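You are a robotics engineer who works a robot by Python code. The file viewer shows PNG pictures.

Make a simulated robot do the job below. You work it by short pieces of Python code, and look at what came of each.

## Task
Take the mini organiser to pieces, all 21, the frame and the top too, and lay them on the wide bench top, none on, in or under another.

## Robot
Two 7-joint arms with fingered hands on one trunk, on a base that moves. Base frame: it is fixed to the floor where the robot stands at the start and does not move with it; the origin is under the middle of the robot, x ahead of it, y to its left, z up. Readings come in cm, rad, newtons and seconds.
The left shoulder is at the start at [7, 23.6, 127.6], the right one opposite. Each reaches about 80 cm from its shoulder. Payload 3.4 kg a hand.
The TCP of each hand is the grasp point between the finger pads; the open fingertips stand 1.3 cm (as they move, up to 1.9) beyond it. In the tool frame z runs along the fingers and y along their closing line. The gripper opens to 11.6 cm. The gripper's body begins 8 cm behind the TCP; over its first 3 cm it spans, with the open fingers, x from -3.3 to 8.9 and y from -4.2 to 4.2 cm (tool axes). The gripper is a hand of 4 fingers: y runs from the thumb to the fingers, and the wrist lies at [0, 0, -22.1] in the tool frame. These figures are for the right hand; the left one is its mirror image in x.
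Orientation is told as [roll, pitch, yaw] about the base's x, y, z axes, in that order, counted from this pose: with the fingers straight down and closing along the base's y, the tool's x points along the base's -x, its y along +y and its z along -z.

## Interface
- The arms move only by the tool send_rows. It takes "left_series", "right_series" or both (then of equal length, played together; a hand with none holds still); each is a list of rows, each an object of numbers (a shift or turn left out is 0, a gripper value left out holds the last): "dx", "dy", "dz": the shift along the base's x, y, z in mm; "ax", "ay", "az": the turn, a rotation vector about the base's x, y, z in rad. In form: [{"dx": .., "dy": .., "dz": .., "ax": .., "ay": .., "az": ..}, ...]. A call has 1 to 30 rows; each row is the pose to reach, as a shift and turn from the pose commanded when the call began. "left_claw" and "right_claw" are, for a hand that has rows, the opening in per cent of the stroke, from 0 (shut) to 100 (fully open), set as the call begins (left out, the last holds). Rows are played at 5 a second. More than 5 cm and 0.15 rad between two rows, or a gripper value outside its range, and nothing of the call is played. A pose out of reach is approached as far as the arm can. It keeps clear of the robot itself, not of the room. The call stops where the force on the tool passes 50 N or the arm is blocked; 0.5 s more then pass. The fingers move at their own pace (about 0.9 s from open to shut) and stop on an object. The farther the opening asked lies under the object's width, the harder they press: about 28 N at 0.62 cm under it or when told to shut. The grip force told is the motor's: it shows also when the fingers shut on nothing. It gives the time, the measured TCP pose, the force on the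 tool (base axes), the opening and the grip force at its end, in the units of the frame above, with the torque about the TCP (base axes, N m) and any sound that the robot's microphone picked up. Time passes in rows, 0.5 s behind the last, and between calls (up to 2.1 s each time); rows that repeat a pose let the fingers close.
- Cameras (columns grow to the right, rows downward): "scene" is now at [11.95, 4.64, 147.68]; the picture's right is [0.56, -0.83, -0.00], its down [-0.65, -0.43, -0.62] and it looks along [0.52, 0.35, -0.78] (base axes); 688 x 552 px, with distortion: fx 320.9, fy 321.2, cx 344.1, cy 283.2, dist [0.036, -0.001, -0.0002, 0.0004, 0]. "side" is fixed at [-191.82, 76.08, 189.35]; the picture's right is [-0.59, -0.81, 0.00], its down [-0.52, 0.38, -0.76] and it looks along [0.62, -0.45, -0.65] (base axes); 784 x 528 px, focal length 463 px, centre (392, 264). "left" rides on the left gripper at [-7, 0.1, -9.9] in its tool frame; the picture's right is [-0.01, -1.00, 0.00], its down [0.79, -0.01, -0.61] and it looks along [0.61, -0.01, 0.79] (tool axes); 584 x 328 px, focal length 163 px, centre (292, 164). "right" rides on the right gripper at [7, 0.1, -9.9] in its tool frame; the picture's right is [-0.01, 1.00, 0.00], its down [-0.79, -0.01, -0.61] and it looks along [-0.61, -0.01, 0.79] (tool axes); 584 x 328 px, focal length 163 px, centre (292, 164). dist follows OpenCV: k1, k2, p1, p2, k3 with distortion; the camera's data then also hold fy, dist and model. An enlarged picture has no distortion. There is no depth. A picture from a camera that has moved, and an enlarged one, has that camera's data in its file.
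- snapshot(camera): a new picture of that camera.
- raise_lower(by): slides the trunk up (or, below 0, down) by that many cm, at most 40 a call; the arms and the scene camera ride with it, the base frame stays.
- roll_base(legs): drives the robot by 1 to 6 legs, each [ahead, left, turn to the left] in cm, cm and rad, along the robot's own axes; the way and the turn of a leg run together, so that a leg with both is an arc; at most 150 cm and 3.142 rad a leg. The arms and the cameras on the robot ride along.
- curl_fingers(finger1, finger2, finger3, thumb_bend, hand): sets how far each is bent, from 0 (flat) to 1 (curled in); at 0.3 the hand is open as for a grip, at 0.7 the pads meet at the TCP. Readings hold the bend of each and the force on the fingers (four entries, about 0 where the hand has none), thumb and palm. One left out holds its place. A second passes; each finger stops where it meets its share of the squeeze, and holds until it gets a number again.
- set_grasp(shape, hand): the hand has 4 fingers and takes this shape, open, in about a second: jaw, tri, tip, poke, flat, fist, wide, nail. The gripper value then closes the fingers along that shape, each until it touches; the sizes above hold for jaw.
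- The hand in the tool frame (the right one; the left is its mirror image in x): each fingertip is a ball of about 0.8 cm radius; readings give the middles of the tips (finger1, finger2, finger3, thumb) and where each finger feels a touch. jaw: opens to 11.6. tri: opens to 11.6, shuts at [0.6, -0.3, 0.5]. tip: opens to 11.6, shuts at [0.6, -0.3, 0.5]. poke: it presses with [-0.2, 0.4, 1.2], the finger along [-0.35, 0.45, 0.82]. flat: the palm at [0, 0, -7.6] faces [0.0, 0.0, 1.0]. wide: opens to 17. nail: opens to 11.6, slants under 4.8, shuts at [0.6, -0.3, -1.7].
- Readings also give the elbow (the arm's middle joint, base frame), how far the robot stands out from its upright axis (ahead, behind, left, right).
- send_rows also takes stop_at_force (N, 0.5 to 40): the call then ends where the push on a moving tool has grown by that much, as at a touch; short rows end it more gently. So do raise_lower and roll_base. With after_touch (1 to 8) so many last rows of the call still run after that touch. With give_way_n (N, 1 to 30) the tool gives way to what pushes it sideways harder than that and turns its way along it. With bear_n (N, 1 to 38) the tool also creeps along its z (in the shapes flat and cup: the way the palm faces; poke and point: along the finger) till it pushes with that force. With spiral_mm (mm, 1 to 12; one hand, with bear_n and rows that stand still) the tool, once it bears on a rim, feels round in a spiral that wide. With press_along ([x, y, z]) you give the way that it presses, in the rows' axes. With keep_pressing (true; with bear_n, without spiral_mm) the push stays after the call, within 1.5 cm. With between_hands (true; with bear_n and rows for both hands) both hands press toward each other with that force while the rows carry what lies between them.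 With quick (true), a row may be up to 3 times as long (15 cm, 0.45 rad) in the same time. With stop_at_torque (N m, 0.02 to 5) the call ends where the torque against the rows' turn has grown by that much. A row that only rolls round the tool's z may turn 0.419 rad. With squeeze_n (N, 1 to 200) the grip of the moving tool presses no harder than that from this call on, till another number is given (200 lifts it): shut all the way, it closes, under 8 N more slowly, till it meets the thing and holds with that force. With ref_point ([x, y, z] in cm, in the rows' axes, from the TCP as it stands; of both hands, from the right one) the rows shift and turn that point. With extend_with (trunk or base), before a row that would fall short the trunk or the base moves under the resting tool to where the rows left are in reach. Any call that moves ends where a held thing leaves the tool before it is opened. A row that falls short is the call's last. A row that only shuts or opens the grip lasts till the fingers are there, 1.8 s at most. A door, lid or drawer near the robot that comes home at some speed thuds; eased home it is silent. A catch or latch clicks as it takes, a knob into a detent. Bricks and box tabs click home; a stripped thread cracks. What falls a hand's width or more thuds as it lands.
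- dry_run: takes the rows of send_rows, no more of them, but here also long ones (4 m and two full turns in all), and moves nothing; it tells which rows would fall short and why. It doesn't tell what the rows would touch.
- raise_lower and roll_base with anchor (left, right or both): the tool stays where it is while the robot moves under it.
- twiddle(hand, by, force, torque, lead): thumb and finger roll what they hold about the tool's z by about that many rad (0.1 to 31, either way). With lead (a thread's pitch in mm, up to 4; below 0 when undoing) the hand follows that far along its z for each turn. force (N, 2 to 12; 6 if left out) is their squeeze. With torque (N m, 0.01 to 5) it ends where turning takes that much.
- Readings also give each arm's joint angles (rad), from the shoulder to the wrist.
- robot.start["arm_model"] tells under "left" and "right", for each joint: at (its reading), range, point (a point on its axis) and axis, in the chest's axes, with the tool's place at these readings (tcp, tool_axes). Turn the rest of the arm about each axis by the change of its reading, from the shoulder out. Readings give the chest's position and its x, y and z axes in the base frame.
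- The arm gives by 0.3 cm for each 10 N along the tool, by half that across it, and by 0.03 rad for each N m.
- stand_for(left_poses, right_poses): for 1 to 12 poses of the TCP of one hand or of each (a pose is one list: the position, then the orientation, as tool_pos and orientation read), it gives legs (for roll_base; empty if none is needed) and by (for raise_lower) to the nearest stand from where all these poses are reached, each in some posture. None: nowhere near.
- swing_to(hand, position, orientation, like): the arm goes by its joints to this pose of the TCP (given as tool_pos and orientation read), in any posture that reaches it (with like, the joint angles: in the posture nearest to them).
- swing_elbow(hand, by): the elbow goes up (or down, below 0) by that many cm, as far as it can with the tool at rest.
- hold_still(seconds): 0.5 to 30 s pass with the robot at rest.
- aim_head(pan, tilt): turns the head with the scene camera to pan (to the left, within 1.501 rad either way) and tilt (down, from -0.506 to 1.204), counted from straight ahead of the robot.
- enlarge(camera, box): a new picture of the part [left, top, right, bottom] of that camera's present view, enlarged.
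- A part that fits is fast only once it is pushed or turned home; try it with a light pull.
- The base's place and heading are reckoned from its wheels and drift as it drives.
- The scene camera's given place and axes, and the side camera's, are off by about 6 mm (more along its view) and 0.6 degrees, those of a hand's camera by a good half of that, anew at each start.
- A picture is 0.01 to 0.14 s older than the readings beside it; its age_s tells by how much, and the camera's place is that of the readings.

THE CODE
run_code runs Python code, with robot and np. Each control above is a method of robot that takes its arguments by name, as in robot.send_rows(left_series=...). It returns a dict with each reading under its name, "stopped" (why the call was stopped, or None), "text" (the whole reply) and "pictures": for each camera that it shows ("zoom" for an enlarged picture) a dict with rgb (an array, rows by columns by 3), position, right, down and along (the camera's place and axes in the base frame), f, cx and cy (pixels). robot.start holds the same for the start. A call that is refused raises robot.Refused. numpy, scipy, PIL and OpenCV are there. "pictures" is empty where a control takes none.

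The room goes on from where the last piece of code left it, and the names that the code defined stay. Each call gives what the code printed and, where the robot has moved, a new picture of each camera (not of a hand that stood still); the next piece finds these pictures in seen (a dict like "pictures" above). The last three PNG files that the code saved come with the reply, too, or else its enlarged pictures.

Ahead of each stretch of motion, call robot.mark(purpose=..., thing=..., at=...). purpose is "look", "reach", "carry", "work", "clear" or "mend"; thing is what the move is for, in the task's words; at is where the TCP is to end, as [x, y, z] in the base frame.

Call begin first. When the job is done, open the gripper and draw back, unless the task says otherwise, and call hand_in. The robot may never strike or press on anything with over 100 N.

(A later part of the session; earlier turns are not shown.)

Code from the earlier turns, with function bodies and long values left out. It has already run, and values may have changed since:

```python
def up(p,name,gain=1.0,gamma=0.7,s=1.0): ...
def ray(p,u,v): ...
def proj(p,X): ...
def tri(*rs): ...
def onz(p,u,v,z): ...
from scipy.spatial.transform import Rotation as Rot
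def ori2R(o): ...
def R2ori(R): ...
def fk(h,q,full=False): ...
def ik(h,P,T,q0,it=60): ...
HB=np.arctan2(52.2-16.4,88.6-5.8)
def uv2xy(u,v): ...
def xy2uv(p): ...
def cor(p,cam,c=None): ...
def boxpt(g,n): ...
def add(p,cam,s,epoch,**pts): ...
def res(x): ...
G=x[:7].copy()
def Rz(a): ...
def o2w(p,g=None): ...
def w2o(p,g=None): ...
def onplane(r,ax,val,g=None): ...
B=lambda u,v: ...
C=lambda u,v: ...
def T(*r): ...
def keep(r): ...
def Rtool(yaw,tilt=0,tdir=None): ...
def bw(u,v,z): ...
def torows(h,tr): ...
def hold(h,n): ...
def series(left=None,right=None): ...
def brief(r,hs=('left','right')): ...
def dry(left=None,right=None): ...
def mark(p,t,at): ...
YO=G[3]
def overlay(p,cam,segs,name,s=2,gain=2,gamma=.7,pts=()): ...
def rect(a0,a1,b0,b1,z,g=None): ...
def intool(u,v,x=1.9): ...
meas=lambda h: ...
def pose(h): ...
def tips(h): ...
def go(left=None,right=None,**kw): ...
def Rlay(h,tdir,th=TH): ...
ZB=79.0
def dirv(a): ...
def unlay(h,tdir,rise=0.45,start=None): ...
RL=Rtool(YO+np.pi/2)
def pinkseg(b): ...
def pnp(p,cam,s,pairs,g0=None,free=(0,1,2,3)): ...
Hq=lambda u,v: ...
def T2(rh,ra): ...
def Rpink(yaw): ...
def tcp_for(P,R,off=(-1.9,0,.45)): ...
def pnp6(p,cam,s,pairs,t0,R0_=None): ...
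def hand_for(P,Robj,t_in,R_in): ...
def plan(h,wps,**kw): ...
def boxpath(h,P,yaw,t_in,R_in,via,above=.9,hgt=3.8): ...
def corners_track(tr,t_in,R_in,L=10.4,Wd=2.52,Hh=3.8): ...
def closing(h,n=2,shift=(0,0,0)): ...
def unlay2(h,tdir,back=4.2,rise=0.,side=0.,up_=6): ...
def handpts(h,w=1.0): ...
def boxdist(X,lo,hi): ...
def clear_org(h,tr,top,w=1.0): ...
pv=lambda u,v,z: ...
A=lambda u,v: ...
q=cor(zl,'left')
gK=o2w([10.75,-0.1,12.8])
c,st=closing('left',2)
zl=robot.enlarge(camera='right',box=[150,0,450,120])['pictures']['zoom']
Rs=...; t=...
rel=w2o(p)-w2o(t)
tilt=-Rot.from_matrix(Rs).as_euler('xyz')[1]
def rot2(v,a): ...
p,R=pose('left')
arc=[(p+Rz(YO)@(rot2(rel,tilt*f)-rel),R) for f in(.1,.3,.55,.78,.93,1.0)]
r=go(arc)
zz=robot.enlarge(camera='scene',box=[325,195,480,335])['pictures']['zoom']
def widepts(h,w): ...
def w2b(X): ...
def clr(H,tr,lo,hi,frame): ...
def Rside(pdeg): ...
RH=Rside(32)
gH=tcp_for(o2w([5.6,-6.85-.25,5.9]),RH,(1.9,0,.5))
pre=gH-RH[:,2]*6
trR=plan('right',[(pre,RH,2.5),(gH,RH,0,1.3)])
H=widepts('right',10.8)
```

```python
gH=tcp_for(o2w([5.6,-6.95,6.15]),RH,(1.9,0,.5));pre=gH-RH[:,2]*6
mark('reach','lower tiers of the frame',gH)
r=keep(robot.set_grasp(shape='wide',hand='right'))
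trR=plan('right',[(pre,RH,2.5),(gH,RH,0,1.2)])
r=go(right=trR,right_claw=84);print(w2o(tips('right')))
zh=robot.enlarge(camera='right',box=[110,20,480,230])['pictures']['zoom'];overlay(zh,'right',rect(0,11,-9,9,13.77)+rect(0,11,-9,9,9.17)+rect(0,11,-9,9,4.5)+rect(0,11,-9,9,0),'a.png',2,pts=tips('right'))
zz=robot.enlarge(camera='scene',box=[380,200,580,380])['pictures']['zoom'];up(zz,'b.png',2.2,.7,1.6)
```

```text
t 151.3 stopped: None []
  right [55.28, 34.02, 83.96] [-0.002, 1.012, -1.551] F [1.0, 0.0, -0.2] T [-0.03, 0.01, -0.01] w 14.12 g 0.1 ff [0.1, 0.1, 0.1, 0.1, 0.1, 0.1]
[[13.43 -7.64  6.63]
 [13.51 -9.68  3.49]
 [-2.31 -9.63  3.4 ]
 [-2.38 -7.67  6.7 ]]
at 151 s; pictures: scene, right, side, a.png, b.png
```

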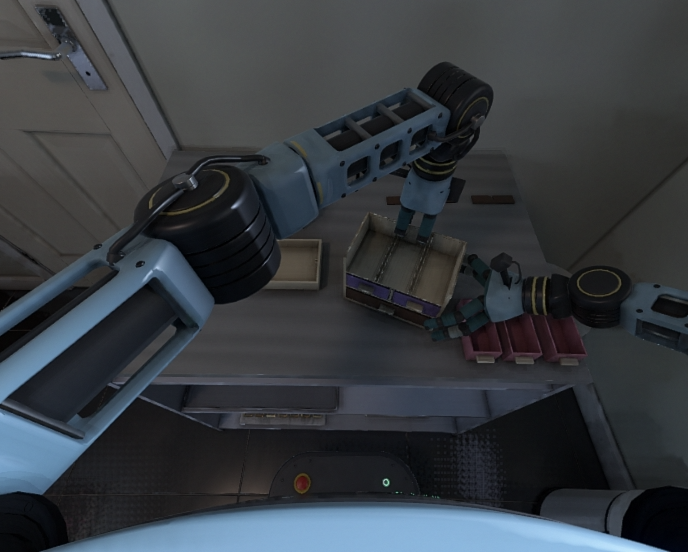

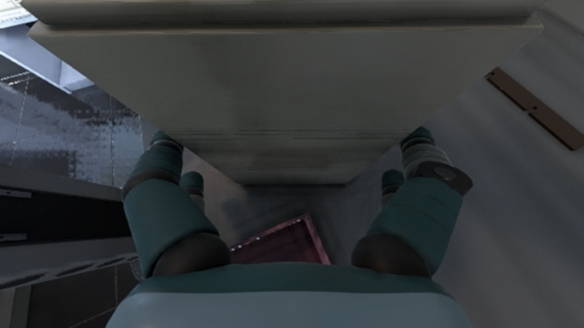

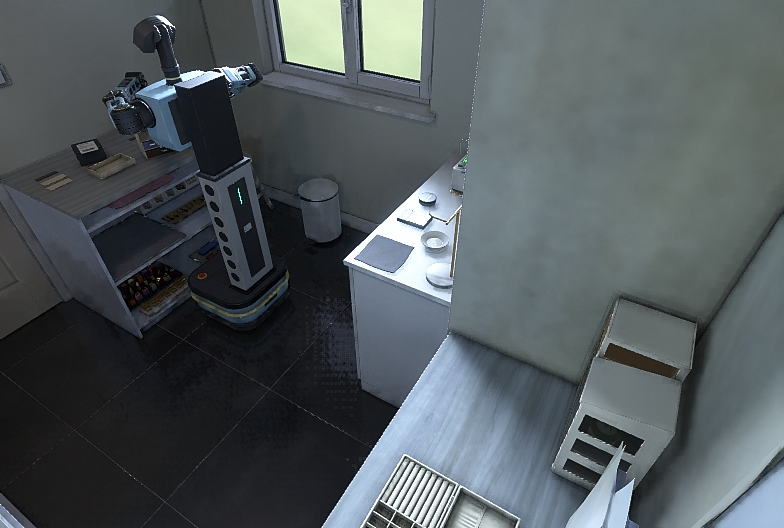

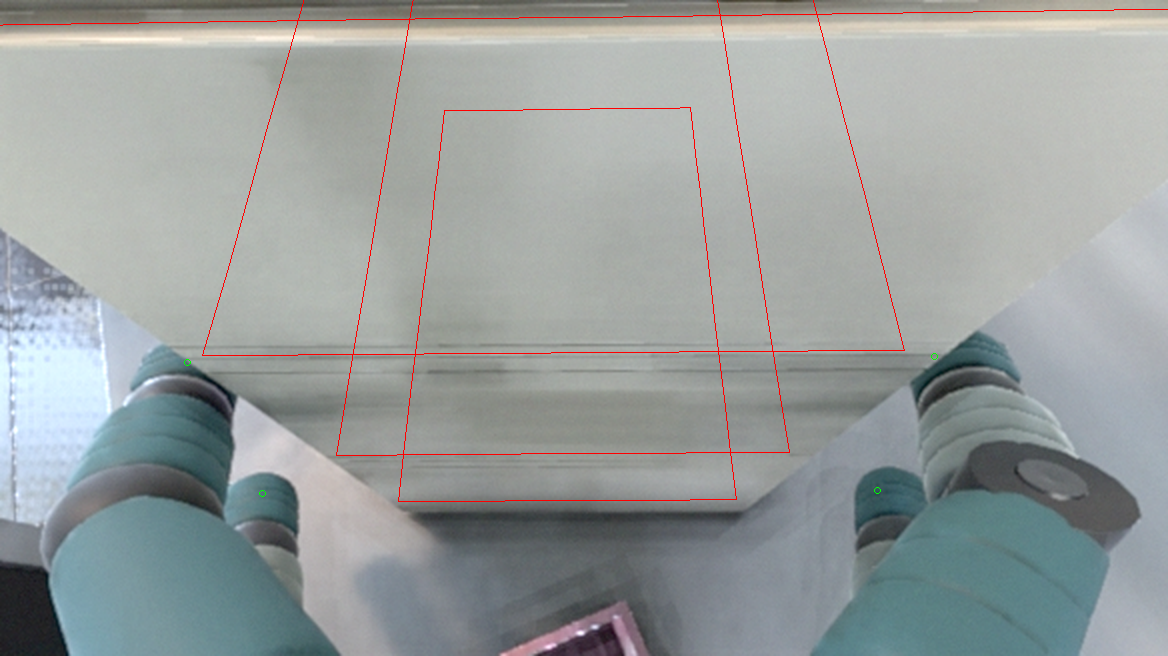

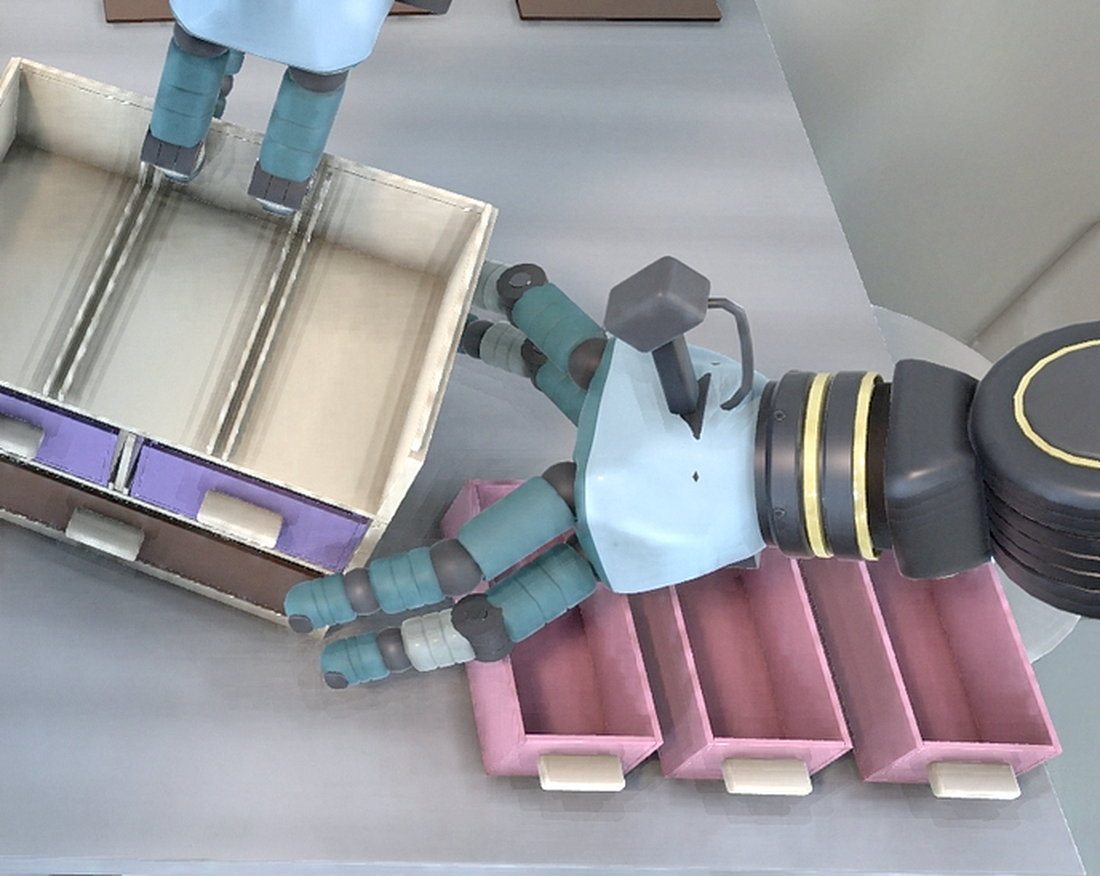

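```python
mark('work','lower tiers of the frame',pose('right')[0])
c,st=closing('right',1,(0.1,-0.1,0))
r=go(right=[st,st],right_claw=56,squeeze_n=18);print(w2o(tips('right')));pm,Rm=meas('right')
print([None if x is None else w2o(pm+Rm@np.array(x)) for x in r.get('right_touch',[])])
ff=r['right_finger forces']
if ff[0]>5 and ff[4]>5:
    p,R=pose('left');mark('work','top tier of the frame',p+[0,0,2])
    r=go(plan('left',[(p+[0,0,2.2],None,0,.4)]),stop_at_force=24);brief(r,['right'])
zz=robot.enlarge(camera='scene',box=[325,185,490,345])['pictures']['zoom'];overlay(zz,'scene',rect(0,11,-9,9,0),'a.png',1.6)
```

```text
t 152.3 stopped: None []
  right [55.41, 33.88, 83.78] [0.001, 1.01, -1.551] F [-0.3, -0.6, -0.7] T [0.0, -0.02, -0.01] w 11.72 g 17.8 ff [2.5, 2.4, 2.9, 0.0, 2.5, 0.0]
[[12.44 -7.32  6.28]
 [11.75 -9.19  2.89]
 [-0.57 -9.14  2.87]
 [-1.46 -7.34  6.18]]
[array([11.05, -9.2 ,  7.54]), array([11.17, -9.19,  3.09]), array([ 0.12, -9.19,  3.03]), array([ 0.02, -9.14,  7.47])]
at 152 s; pictures: scene, right, side, a.png
```

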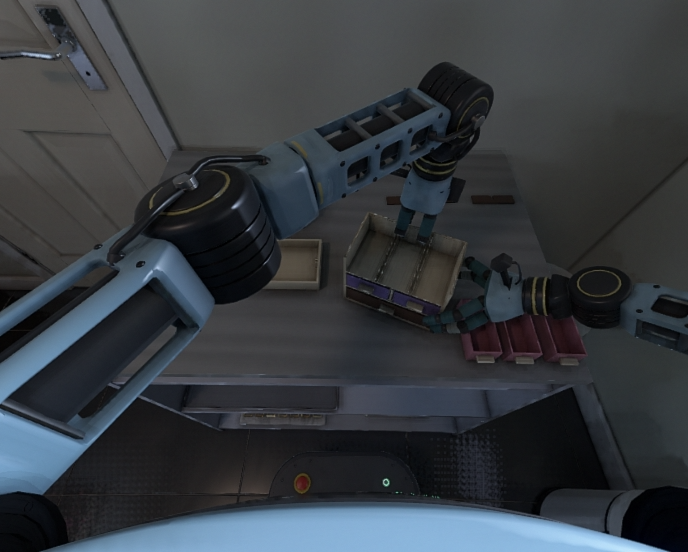

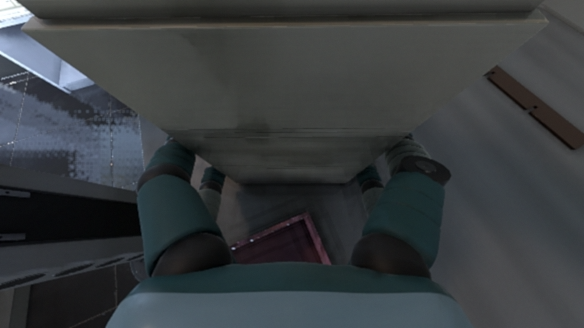

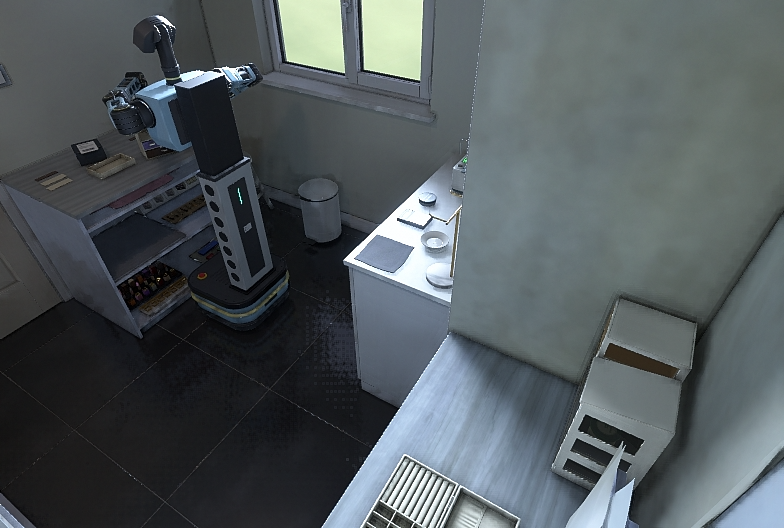

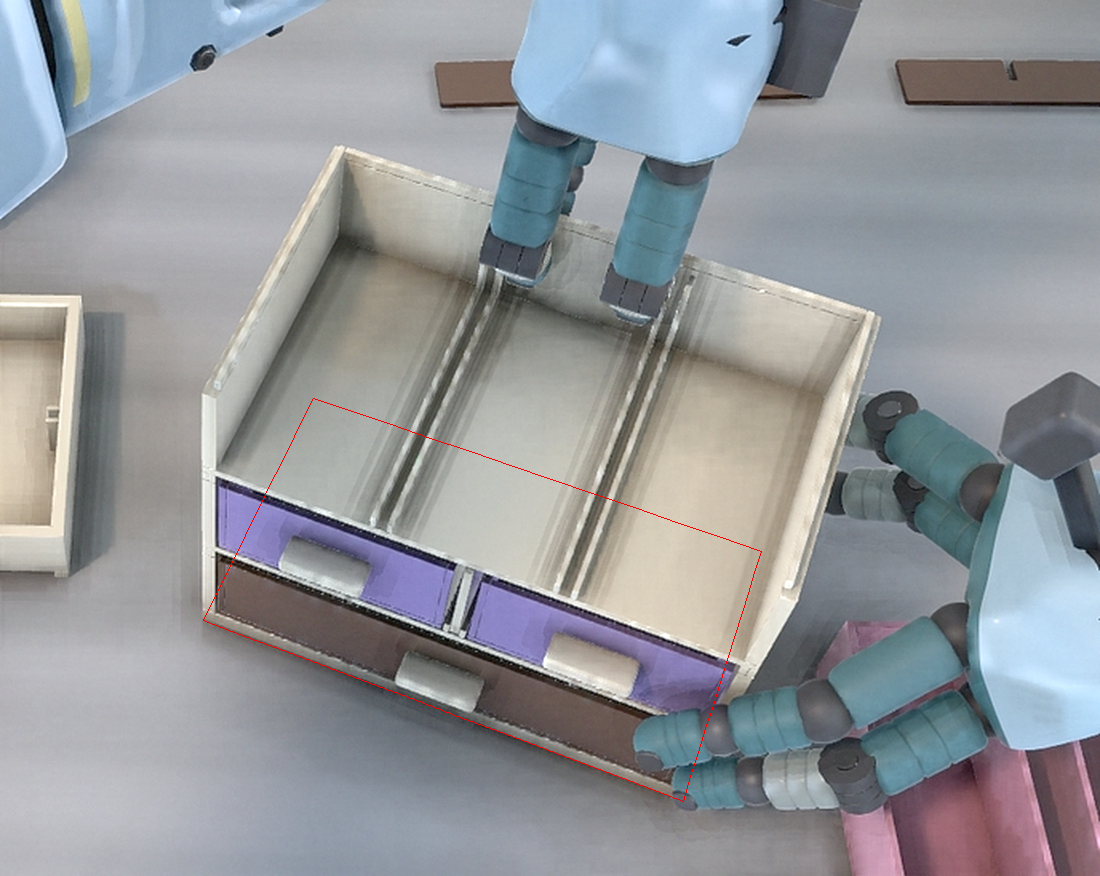

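```python
print(r['text'])
r=keep(robot.hold_still(seconds=0.5));brief(r);print(r['right_fingertips'],r['right_bend'])
```

```text
time: 152.3
left_tool_pos: [60.24, 42.41, 91.81]
left_orientation: [0.007, -0.004, 1.59]
left_force: [1.5, 1.0, -0.7]
left_torque: [-0.03, 0.02, 0.02]
left_gripper_width: 0.3
left_grasp_force: 26.7
left_shape: wide
left_bend: [0.71, 0.71, 0.7, 0.69]
left_finger forces: [24.0, 26.0, 26.6, 0.0, 22.9, 0.0]
left_fingertips: [[-1.88, 0.59, 0.34], [1.83, 0.64, 0.37], [1.92, -0.76, 0.41], [-1.85, -0.78, 0.28]]
left_touch: [[-1.79, 0.17, 0.42], [1.92, 0.21, 0.42], [1.85, -0.27, 0.42], [-1.86, -0.25, 0.38]]
left_joint angles: [1.442, -0.379, -1.389, 0.613, -1.826, 1.606, 0.564]
left_elbow: [32.62, 55.55, 113.94]
right_tool_pos: [55.41, 33.88, 83.78]
right_orientation: [0.001, 1.01, -1.551]
right_force: [-0.3, -0.6, -0.7]
right_torque: [0.0, -0.02, -0.01]
right_gripper_width: 11.72
right_grasp_force: 17.8
right_shape: wide
right_bend: [0.29, 0.34, 0.32, 0.31]
right_finger forces: [2.5, 2.4, 2.9, 0.0, 2.5, 0.0]
right_fingertips: [[1.95, 6.72, 0.19], [-1.92, 6.03, 0.41], [-1.92, -6.29, 0.44], [1.84, -7.18, 0.2]]
right_touch: [[2.01, 5.33, -2.08], [-1.75, 5.45, 0.3], [-1.81, -5.6, 0.31], [1.98, -5.7, -2.01]]
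right_joint angles: [0.792, 1.375, -1.417, 1.969, 2.461, -0.412, 0.031]
right_elbow: [41.38, -7.23, 111.16]
right joints allow a turn about the tool's z of: [3.142, -3.142]
trunk travel left (down, up): [-67.2, 26.8]
robot x, y, heading: [8.75, 32.45, 0.435]
stands out: [56.5, 26.3, 30.2, 56.6]
chest position: [9.3, 32.57, 116.51]
chest axes: [[0.9078, 0.4194, -0.0027], [-0.4194, 0.9078, 0.0017], [0.0032, -0.0004, 1.0]]
head pan, tilt: [0.0, 1.002]
t 152.8 stopped: None []
  left [60.24, 42.4, 91.81] [0.007, -0.002, 1.59] F [-1.4, 0.7, -1.0] T [-0.06, 0.04, -0.02] w 0.3 g 25.8 ff [24.1, 26.4, 26.3, 0.0, 23.0, 0.0]
  right [55.42, 33.96, 83.84] [-0.003, 1.012, -1.552] F [0.8, -1.9, -0.3] T [0.05, 0.03, 0.1] w 10.86 g 17.6 ff [25.3, 15.9, 17.5, 0.0, 22.9, 0.0]
[[1.88, 6.15, 0.53], [-1.96, 5.84, 0.5], [-1.93, -6.2, 0.55], [1.8, -6.81, 0.25]] [0.33, 0.36, 0.33, 0.32]
at 153 s; pictures: scene, right, side
```

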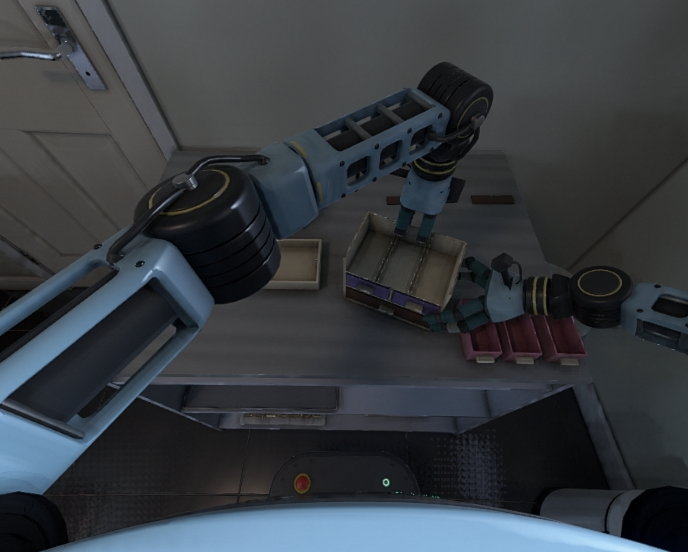

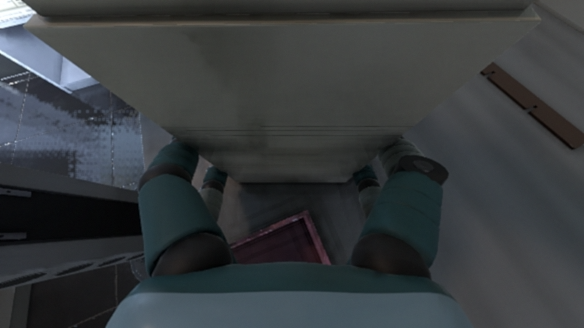

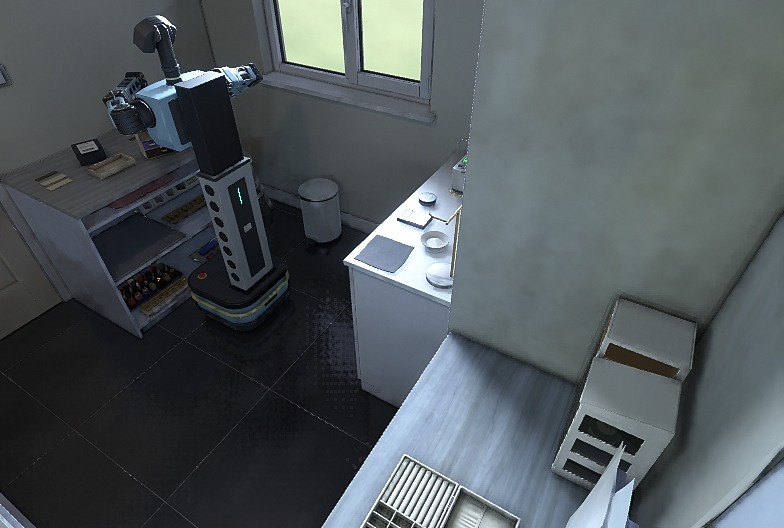

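```python
p,R=pose('left');mark('work','top tier of the frame',p+[0,0,2.2])
r=go(plan('left',[(p+[0,0,2.2],None,0,.45)]),stop_at_force=22);brief(r,['right']);print(r['left_fingertips'])
zz=robot.enlarge(camera='scene',box=[325,185,490,345])['pictures']['zoom'];overlay(zz,'scene',rect(0,11,-9,9,0),'a.png',1.6)
```

```text
t 154.3 stopped: None ['heard: pop']
  left [60.32, 42.11, 94.04] [0.004, -0.003, 1.591] F [-0.7, -0.3, -1.7] T [0.02, -0.04, -0.02] w 0.29 g 25.8 ff [23.9, 26.4, 26.3, 0.0, 22.9, 0.1]
t 154.3 stopped: None ['heard: pop']
  right [55.39, 34.0, 83.84] [-0.003, 1.012, -1.554] F [1.4, -1.1, 0.8] T [0.02, 0.04, 0.03] w 10.86 g 18.3 ff [24.4, 17.1, 17.9, 0.1, 22.5, 0.0]
[[-1.88, 0.59, 0.34], [1.83, 0.64, 0.37], [1.92, -0.76, 0.41], [-1.85, -0.78, 0.28]]
at 154 s; pictures: scene, left, side, a.png
```

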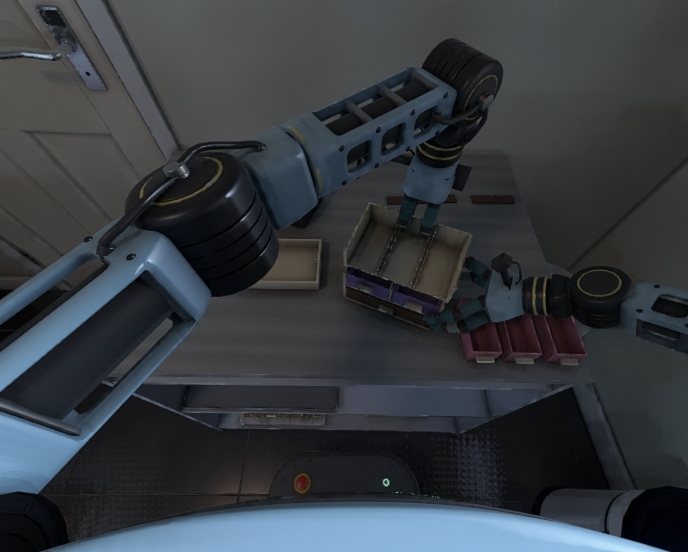

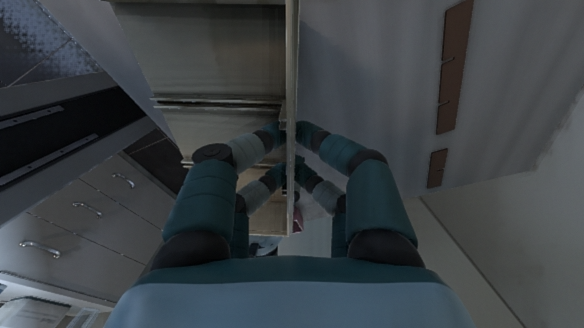

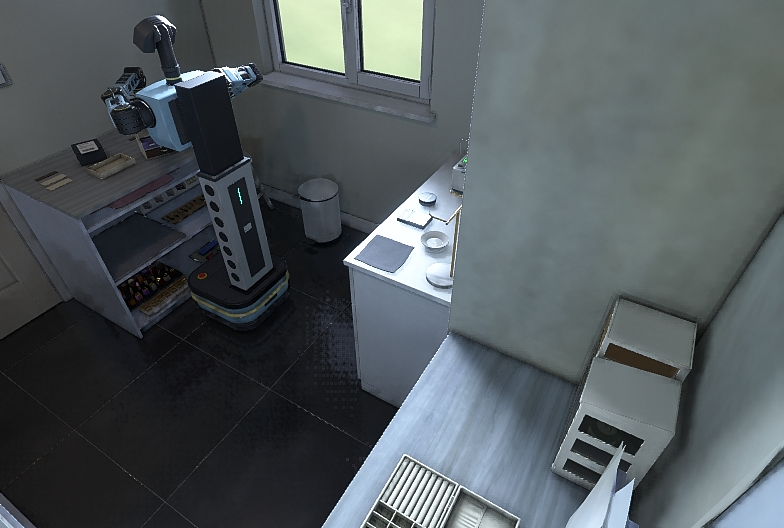

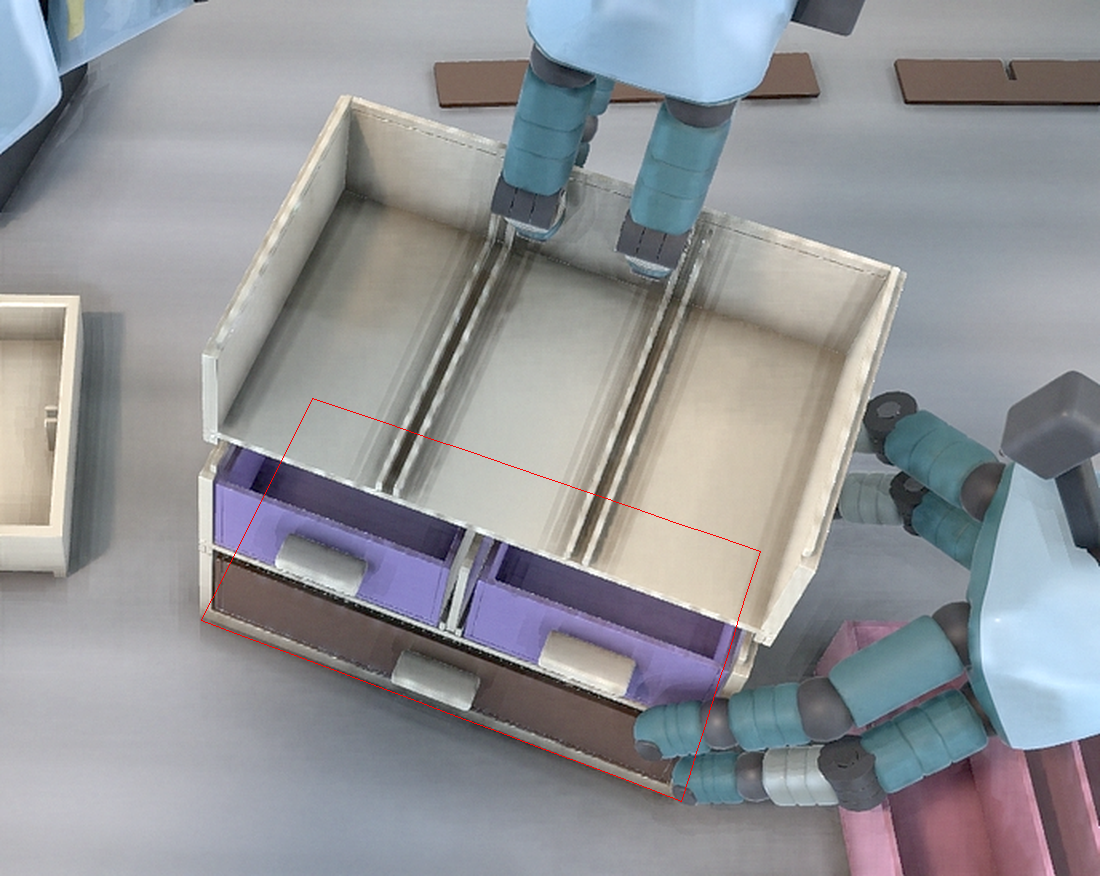

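```python
t,Rd=pnp6(zz,'scene',1.6,[((346,96),(10.75,8.75,4.95)),((907,273),(11,-9,4.6)),((202,355),(0,9,4.6)),((812,571),(0,-9,4.6)),((204,441),(0,9,0)),((770,646),(0,-9,0))],G[:3]+[0,0,11.3])
pm,Rm=meas('left');t_in=(t-pm)@Rm;R_in=Rm.T@Rd;print(t_in)
pe,Re=hand_for(bw(2.8,57.2,.7),Rz(HB),t_in,R_in)
pv,Rv_=hand_for(bw(4.5,57.2,12.3),Rz(HB-.03),t_in,R_in)
p,R=pose('left')
trL=plan('left',[(p+[0,0,1.2],None,1.0),(pv,Rv_,4),(pe+[0,0,4],Re,2),(pe,Re,0,1.4)],vmax=3.8,acc=1.1)
for p,R in trL:
    c=np.array([[a,b,0] for a in(0,11) for b in(-9,9)])@(R@R_in).T+p+R@t_in;o=w2o(c);b=w2b(c);print((round(o[:,1].min(),1),round(o[:,2].min(),1),round(b[:,0].max(),1)),end=' ')
d=robot.dry_run(**series(trL))['text'];print(len(trL),d)
assert 'every row' in d
mark('carry','top tier of the frame',pe-[0,0,.7])
r=go(trL)
if r['stopped'] is None: r=go(plan('left',[(pe-[0,0,1.2],Re,0,.3)]),stop_at_force=3)
y6=robot.enlarge(camera='scene',box=[325,215,480,345])['pictures']['zoom'];up(y6,'a.png',2.5,.65,1.8)
```

```text
pose [49.67 42.23 90.09] rpy [ 0.   -0.04  0.01] res [ 0.9  0.  -0.4 -0.8 -0.6  0.1  1.  -0.2  0.4  0.2 -1.2  0.7]
[-0.32 10.63  3.99]
(-8.9, 11.8, 25.7) (-7.6, 12.1, 25.1) (-5.6, 12.2, 24.0) (-3.2, 12.2, 22.7) (-0.7, 12.2, 21.3) (1.8, 12.2, 20.0) (4.3, 12.2, 18.6) (6.9, 12.2, 17.3) (9.1, 11.1, 15.8) (9.4, 8.0, 14.7) (9.3, 5.6, 14.1) (9.2, 4.1, 13.9) (9.2, 2.7, 13.8) (9.2, 1.4, 13.8) (9.2, 0.7, 13.8) 15 every row is in reach
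left fingertips at the last pose, as now bent (base frame): [[40.7, 65.0, 82.7], [42.3, 61.5, 82.7], [43.5, 62.1, 82.7], [42.0, 65.6, 82.8]]
t 157.8 stopped: None []
  left [42.02, 63.63, 83.41] [0.046, -0.004, 1.99] F [0.8, -0.2, -1.7] T [0.05, -0.03, 0.0] w 0.29 g 25.7 ff [23.1, 25.8, 25.7, 0.0, 22.2, 0.0]
  (reset left off by [-0.24  0.17  0.64] )
t 159.3 stopped: stopped in row 5 (left hand): the force on the tool changed by as much as was asked; the commanded pose now lies on the row's line, as far along as the tool got []
  left [41.84, 63.67, 82.63] [0.046, -0.003, 1.99] F [0.3, 0.2, -1.0] T [-0.01, -0.01, -0.04] w 0.31 g 26.1 ff [23.5, 26.3, 26.3, 0.0, 22.4, 0.0]
at 159 s; pictures: scene, left, side, a.png
```

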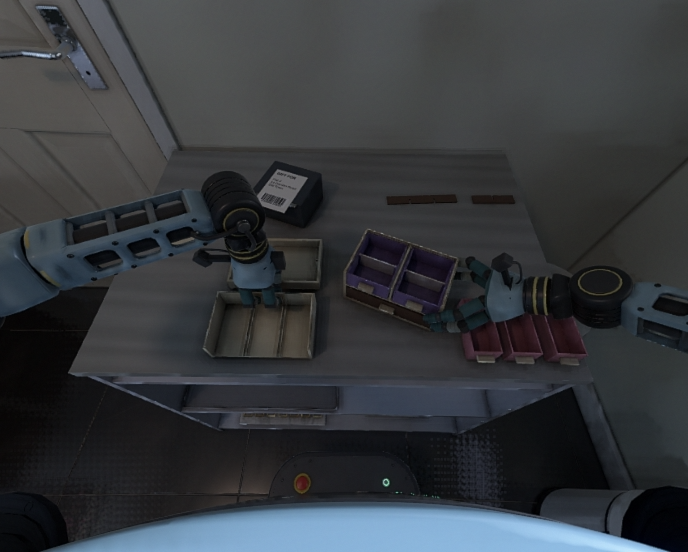

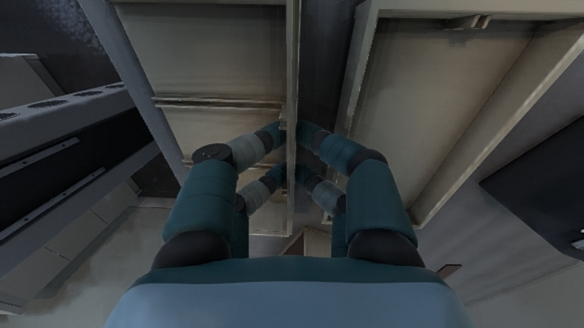

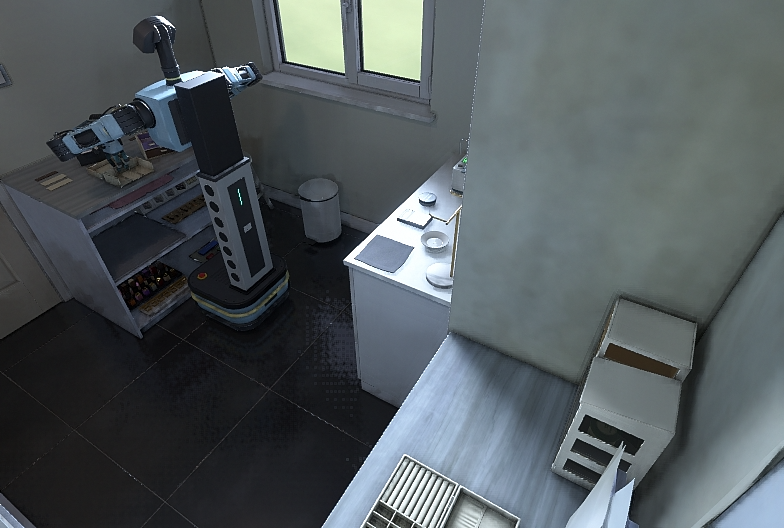

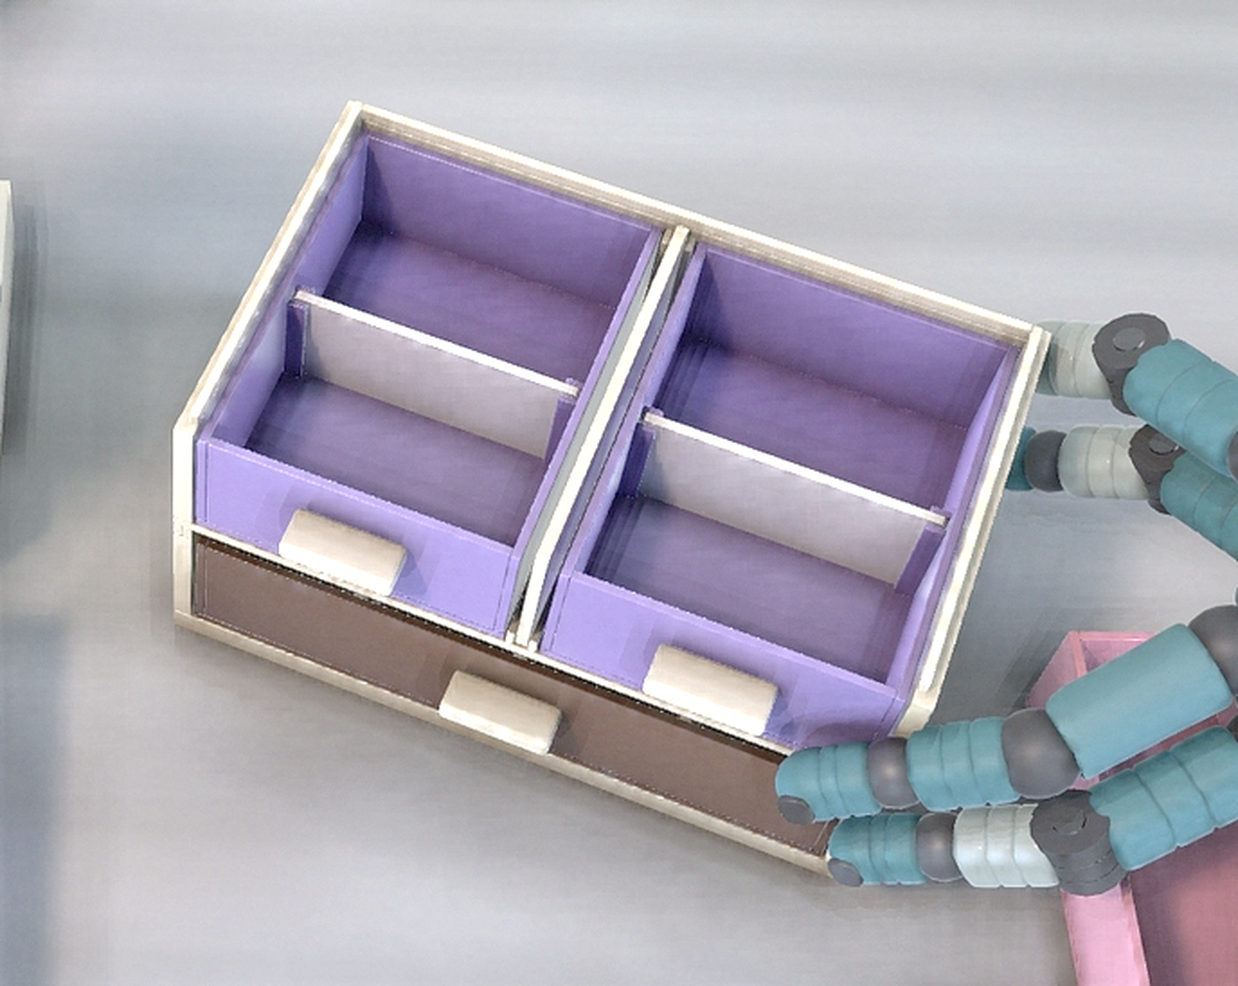

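```python
g=pnp(y6,'scene',1.8,[((354,102),(10.75,8.75,9.52)),((1052,332),(11,-9,9.17)),((174,428),(0,9,9.17)),((175,622),(0,9,0)),((928,727),(0,-9,9.17))],free=(0,1,3))
G[:4]=g
q=cor(y6,'scene');A=lambda u,v:ray(q,u/1.8,v/1.8)
for n,p in dict(L_fl=(197,438),L_fr=(522,551),R_fl=(560,569),R_fr=(908,695),L_bl=(366,133),L_br=(661,229),R_bl=(698,243),R_br=(1018,349)).items(): print(n,onplane(A(*p),2,9.12))
for n,p in dict(DLl=(297,293),DLr=(579,393),DRl=(645,417),DRr=(946,523)).items(): print(n,onplane(A(*p),2,9.12),onplane(A(*p),0,5.3))
print('div bottoms',onplane(A(303,379),0,5.2),onplane(A(545,459),0,5.2),onplane(A(640,494),0,5.2),'ribs',onplane(A(303,305),0,5.0),onplane(A(560,398),0,5.0))
print('P3',onplane(A(533,562),2,9.32),onplane(A(683,229),2,9.32))
print('handle root',onplane(A(300,509),0,.05),onplane(A(406,547),0,.05),onplane(A(663,644),0,.05),onplane(A(777,686),0,.05),onplane(A(460,670),0,.05),onplane(A(561,709),0,.05))
print(xy2uv(o2w([[0,9,0],[0,-9,0],[11,-9,0],[11,9,0]])))
```

```text
pnp [49.46 42.45 79.05  0.  ] shift [-0.06  0.2   0.   -0.02] res [  4.5   2.8  -0.9   8.9  -1.8   1.5  -1.3   2.1  -0.4 -12.3]
L_fl [0.05 8.39 9.12]
L_fr [0.29 0.44 9.12]
R_fl [ 0.2  -0.5   9.12]
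R_fr [ 0.32 -8.49  9.12]
L_bl [10.3   8.33  9.12]
L_br [10.43  0.55  9.12]
R_bl [10.39 -0.41  9.12]
R_br [10.48 -8.35  9.12]
DLl [4.91 7.93 9.12] [5.3  8.08 8.57]
DLr [4.94 0.73 9.12] [5.3  0.79 8.62]
DRl [ 4.94 -0.9   9.12] [ 5.3  -0.86  8.61]
DRr [ 4.99 -8.07  9.12] [ 5.3  -8.11  8.69]
div bottoms [5.2  7.73 5.27] [5.2  1.21 5.65] [ 5.2  -1.27  5.64] ribs [5.   7.79 8.61] [5.   1.15 8.59]
P3 [-0.    0.09  9.32] [10.49  0.04  9.32]
handle root [0.05 5.73 7.78] [0.05 3.06 7.88] [ 0.05 -3.19  7.91] [ 0.05 -5.86  7.96] [0.05 1.25 3.29] [ 0.05 -1.38  3.31]
[[15.59 43.  ]
 [ 8.47 26.47]
 [18.57 22.11]
 [25.69 38.65]]
at 159 s; pictures: none, as the robot has not moved
```

```python
g=pnp(y6,'scene',1.8,[((354,102),(10.75,8.75,9.52)),((1043,329),(10.75,-8.75,9.52)),((174,428),(0,9,9.17)),((175,622),(0,9,0)),((927,690),(0.25,-8.62,9.52))],free=(0,1,3));G[:4]=g;YO=G[3]
RR=Rtool(YO-np.pi/2);RL=Rtool(YO+np.pi/2)
p,R=pose('right')
trR=[(p+[0,0,.02],R)]*1+plan('right',[(p-R[:,2]*4.5,R,2,2.2),(p-R[:,2]*5.5+[0,0,5],Rside(48),0,3)])
p,R=pose('left')
trL=[(p+[0,0,.02],R)]+plan('left',[(p+[0,0,4],None,1.5,2),(bw(12,60,14),None,0,3)])
print(clr(widepts('right',14),trR,(2,1.9,0),(14.1,20.8,3.85),w2b),clr(widepts('right',14),trR,(0,-9,0),(11,9,9.52),w2o))
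d=robot.dry_run(**series(trL,trR))['text'];print(d);assert 'every row' in d
mark('clear','top tier and lower tiers of the frame',trR[-1][0])
r=go(trL,trR,left_claw=11,right_claw=82)
gD=o2w([5.45,4.45-.25,8.05]);mark('reach','divider of the left purple drawer',gD)
trR=plan('right',[(gD+[0,-8,7.5],Rside(75),5),(gD+[0,0,6],RR,2.5),(gD+[0,0,3.6],RR,0,1.6)])
print(clear_org('right',trR,9.52,2))
d=robot.dry_run(**series(right=trR))['text'];print(d);assert 'every row' in d
r=go(right=trR,right_claw=12);print(w2o(tips('right')))
dsegs=rect(0,11,-9,9,9.17)+[o2w([[5.3,s*.8,8.65],[5.3,s*8.1,8.65]]) for s in(-1,1)]+rect(.1,10.45,.45,8.45,9.12)+rect(.1,10.45,-8.45,-.45,9.12)
zh=robot.enlarge(camera='right',box=[170,60,420,240])['pictures']['zoom'];overlay(zh,'right',dsegs,'a.png',2.3,pts=tips('right'))
```

```text
pnp [49.56 42.4  79.05  0.01] shift [ 0.11 -0.06  0.    0.01] res [ 3.3  1.6 -0.2  1.   0.9  1.7  1.1  2.3 -4.4 -4.6]
[1.4, 1.4, 1.8, 2.4, 3.8, 5.5, 6.7, 7.2] [0.8, 1.1, 1.6, 2.5, 3.0, 4.0, 4.8, 5.2]
every row is in reach
left fingertips at the last pose, as now bent (base frame): [[38.3, 67.0, 92.5], [39.8, 63.5, 92.5], [41.1, 64.0, 92.4], [39.5, 67.5, 92.4]]
right fingertips at the last pose, as now bent (base frame): [[61.6, 31.0, 92.7], [61.3, 28.2, 90.1], [49.3, 28.1, 90.1], [48.6, 30.7, 92.7]]
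t 163.5 stopped: None []
  left [39.63, 65.55, 92.86] [0.047, -0.004, 1.987] F [0.0, -0.2, -1.0] T [-0.02, 0.0, 0.02] w 1.94 g 0.0 ff [0.0, 0.0, 0.1, 0.0, 0.0, 0.0]
  right [55.62, 29.18, 91.8] [0.0, 0.731, -1.564] F [0.1, -0.5, -0.7] T [0.0, -0.02, 0.0] w 13.94 g 0.1 ff [0.0, 0.0, 0.0, 0.0, 0.1, 0.0]
[3.9, 3.5, 2.7, 3.1, 3.8, 3.9, 3.6, 2.9, 1.6, 0.9]
every row is in reach
right fingertips at the last pose, as now bent (base frame): [[62.7, 48.7, 91.0], [62.6, 44.9, 91.0], [47.2, 44.7, 91.0], [47.1, 48.5, 90.9]]
t 167.0 stopped: None []
  right [54.88, 46.58, 90.65] [-0.004, 0.001, -1.56] F [0.3, -0.6, -0.5] T [-0.01, 0.01, -0.03] w 2.05 g 0.1 ff [0.0, 0.0, 0.1, 0.0, 0.2, 0.0]
[[ 7.19  6.   11.09]
 [ 7.2   2.24 11.08]
 [ 3.5   2.29 11.11]
 [ 3.55  6.02 11.22]]
at 167 s; pictures: scene, right, left, side, a.png
```

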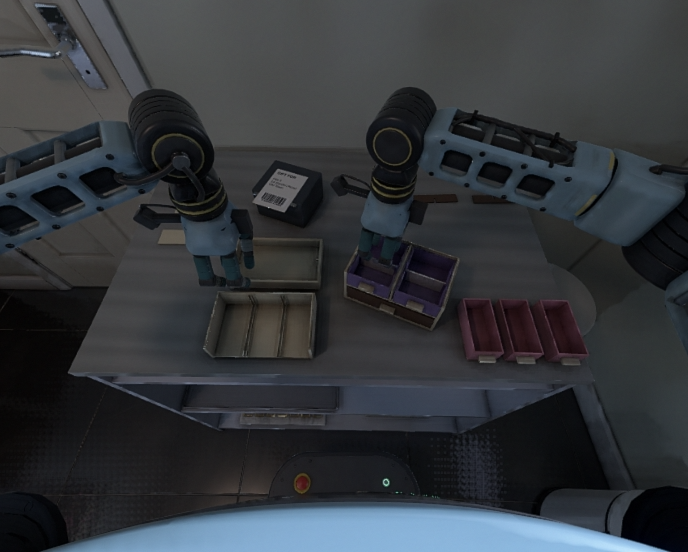

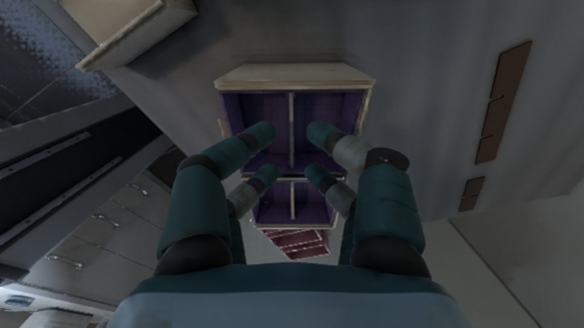

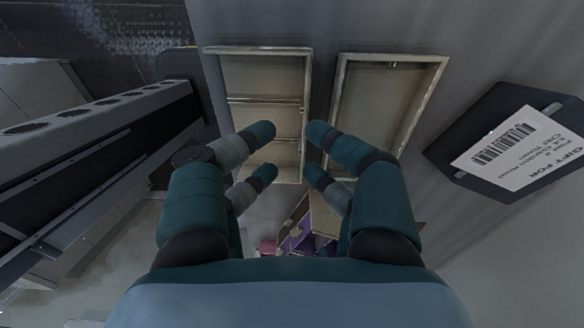

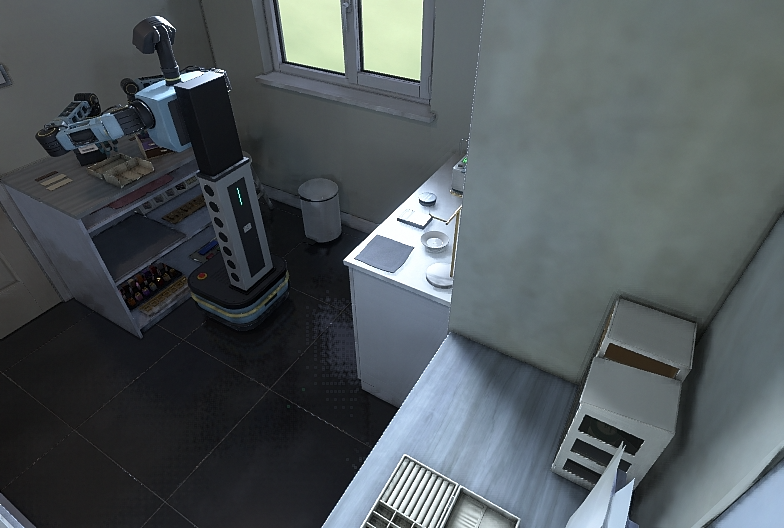

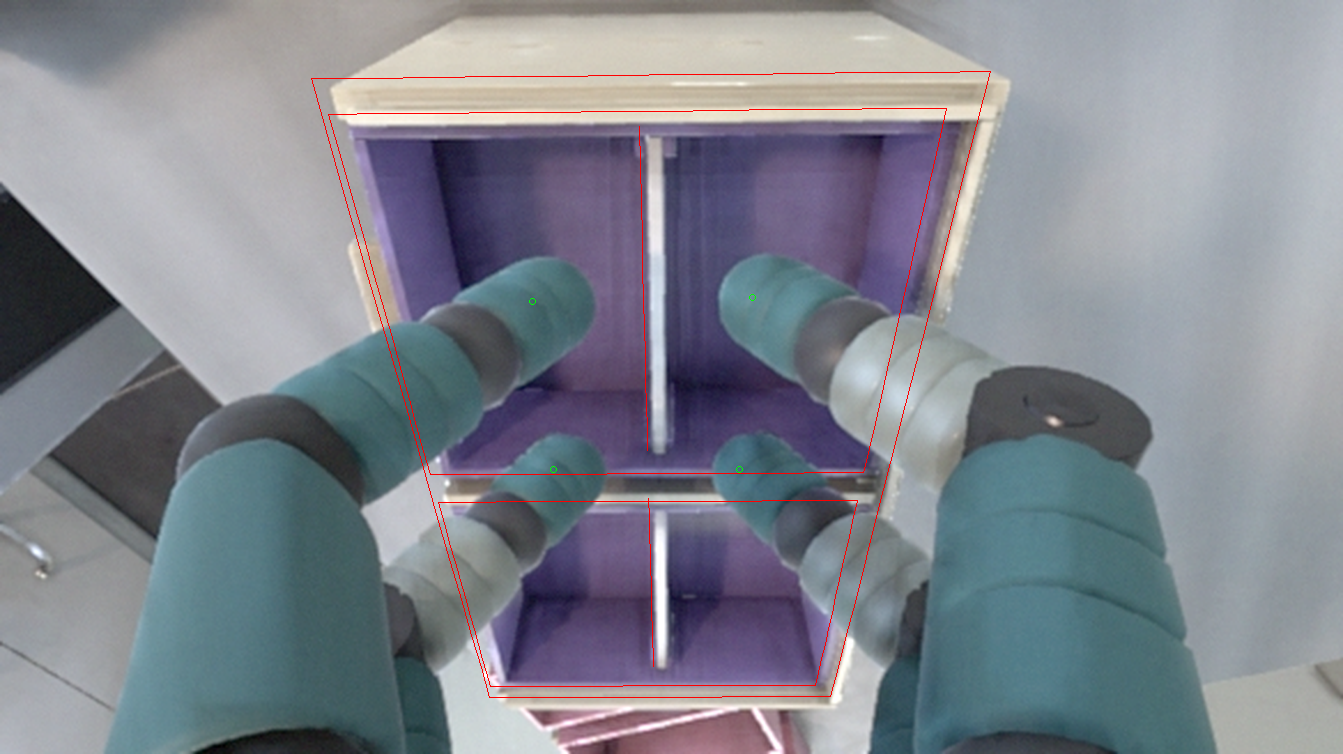

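```python
gD=o2w([5.42,4.25,8.05])
r=go(right=plan('right',[(gD,RR,0,1.2)]))
assert r['stopped'] is None and np.linalg.norm(r['right_force'])<3
c,st=closing('right',2)
pl=bw(37.8,15.8,2.2);Rl=Rlay('right',HB,0.75)
trR=c+plan('right',[(st[0]+[0,0,5.8],None,1.2,1.4),(bw(31,20,13.5),Rtool(HB-1.65,.3,HB),6),(pl+[0,0,3.5],Rl,3),(pl,Rl,0,1.3)],start=st)
gU=o2w([0.3,5.1,8.0])
trL=hold('left',10)+plan('left',[(gU+[0,2,6],RL,3),(gU+[0,0,3.7],RL,0,1.6)])
print([round(float(np.linalg.norm((trL[min(i,len(trL)-1)][0]-trR[min(i,len(trR)-1)][0])[:2]))) for i in range(24)],clear_org('right',trR,9.52))
d=robot.dry_run(**series(trL,trR))['text'];print(len(trR),d);assert 'every row' in d
mark('carry','divider of the left purple drawer',pl)
r=go(trL,trR,right_claw=0,left_claw=22,squeeze_n=14);print(w2o(tips('left')))
hs=lambda b,z:rect(-1.1,.05,b-1.35,b+1.35,z)
zl=robot.enlarge(camera='left',box=[200,60,420,240])['pictures']['zoom'];overlay(zl,'left',dsegs+hs(4.45,7.85),'a.png',2.3,pts=tips('left'))
zh=robot.enlarge(camera='right',box=[150,30,450,230])['pictures']['zoom'];up(zh,'b.png',2,.7,1.4)
```

```text
t 168.5 stopped: None []
  right [54.93, 46.73, 87.05] [-0.004, -0.001, -1.56] F [0.0, 1.2, -0.6] T [0.0, 0.0, 0.02] w 2.05 g 0.1 ff [0.0, 0.1, 0.0, 0.1, 0.0, 0.0]
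[24, 24, 24, 24, 24, 24, 26, 28, 32, 36, 39, 40, 40, 38, 37, 35, 34, 33, 33, 33, 33, 33, 33, 33] [-0.8, -0.8, -0.8, -0.4, 0.9, 2.3, 3.0, 2.9, 2.7, 3.7, 5.7, 6.8, 8.2, 9.3, 8.9, 8.4, 7.8, 7.1, 6.5]
19 every row is in reach
left fingertips at the last pose, as now bent (base frame): [[48.1, 49.2, 90.2], [48.2, 45.4, 90.3], [51.8, 45.5, 90.2], [51.7, 49.3, 90.1]]
right fingertips at the last pose, as now bent (base frame): [[81.4, 37.7, 82.0], [82.9, 34.3, 82.0], [80.4, 33.2, 79.5], [78.9, 36.7, 79.7]]
t 174.4 stopped: None []
  left [49.93, 47.52, 90.76] [0.005, 0.002, 1.58] F [-0.2, 0.1, 0.5] T [-0.02, 0.05, -0.01] w 3.66 g 0.0 ff [0.1, 0.0, 0.0, 0.0, 0.0, 0.1]
  right [80.64, 35.41, 81.24] [0.751, -0.001, -1.163] F [0.5, 0.8, 0.2] T [-0.03, -0.03, -0.02] w 0.01 g 13.8 ff [12.3, 13.2, 13.4, 0.0, 12.2, 0.0]
[[-2.35  7.03 11.35]
 [-2.31  3.19 11.27]
 [ 3.11  3.22 11.2 ]
 [ 3.12  7.01 11.16]]
at 174 s; pictures: scene, right, left, side, a.png, b.png
```

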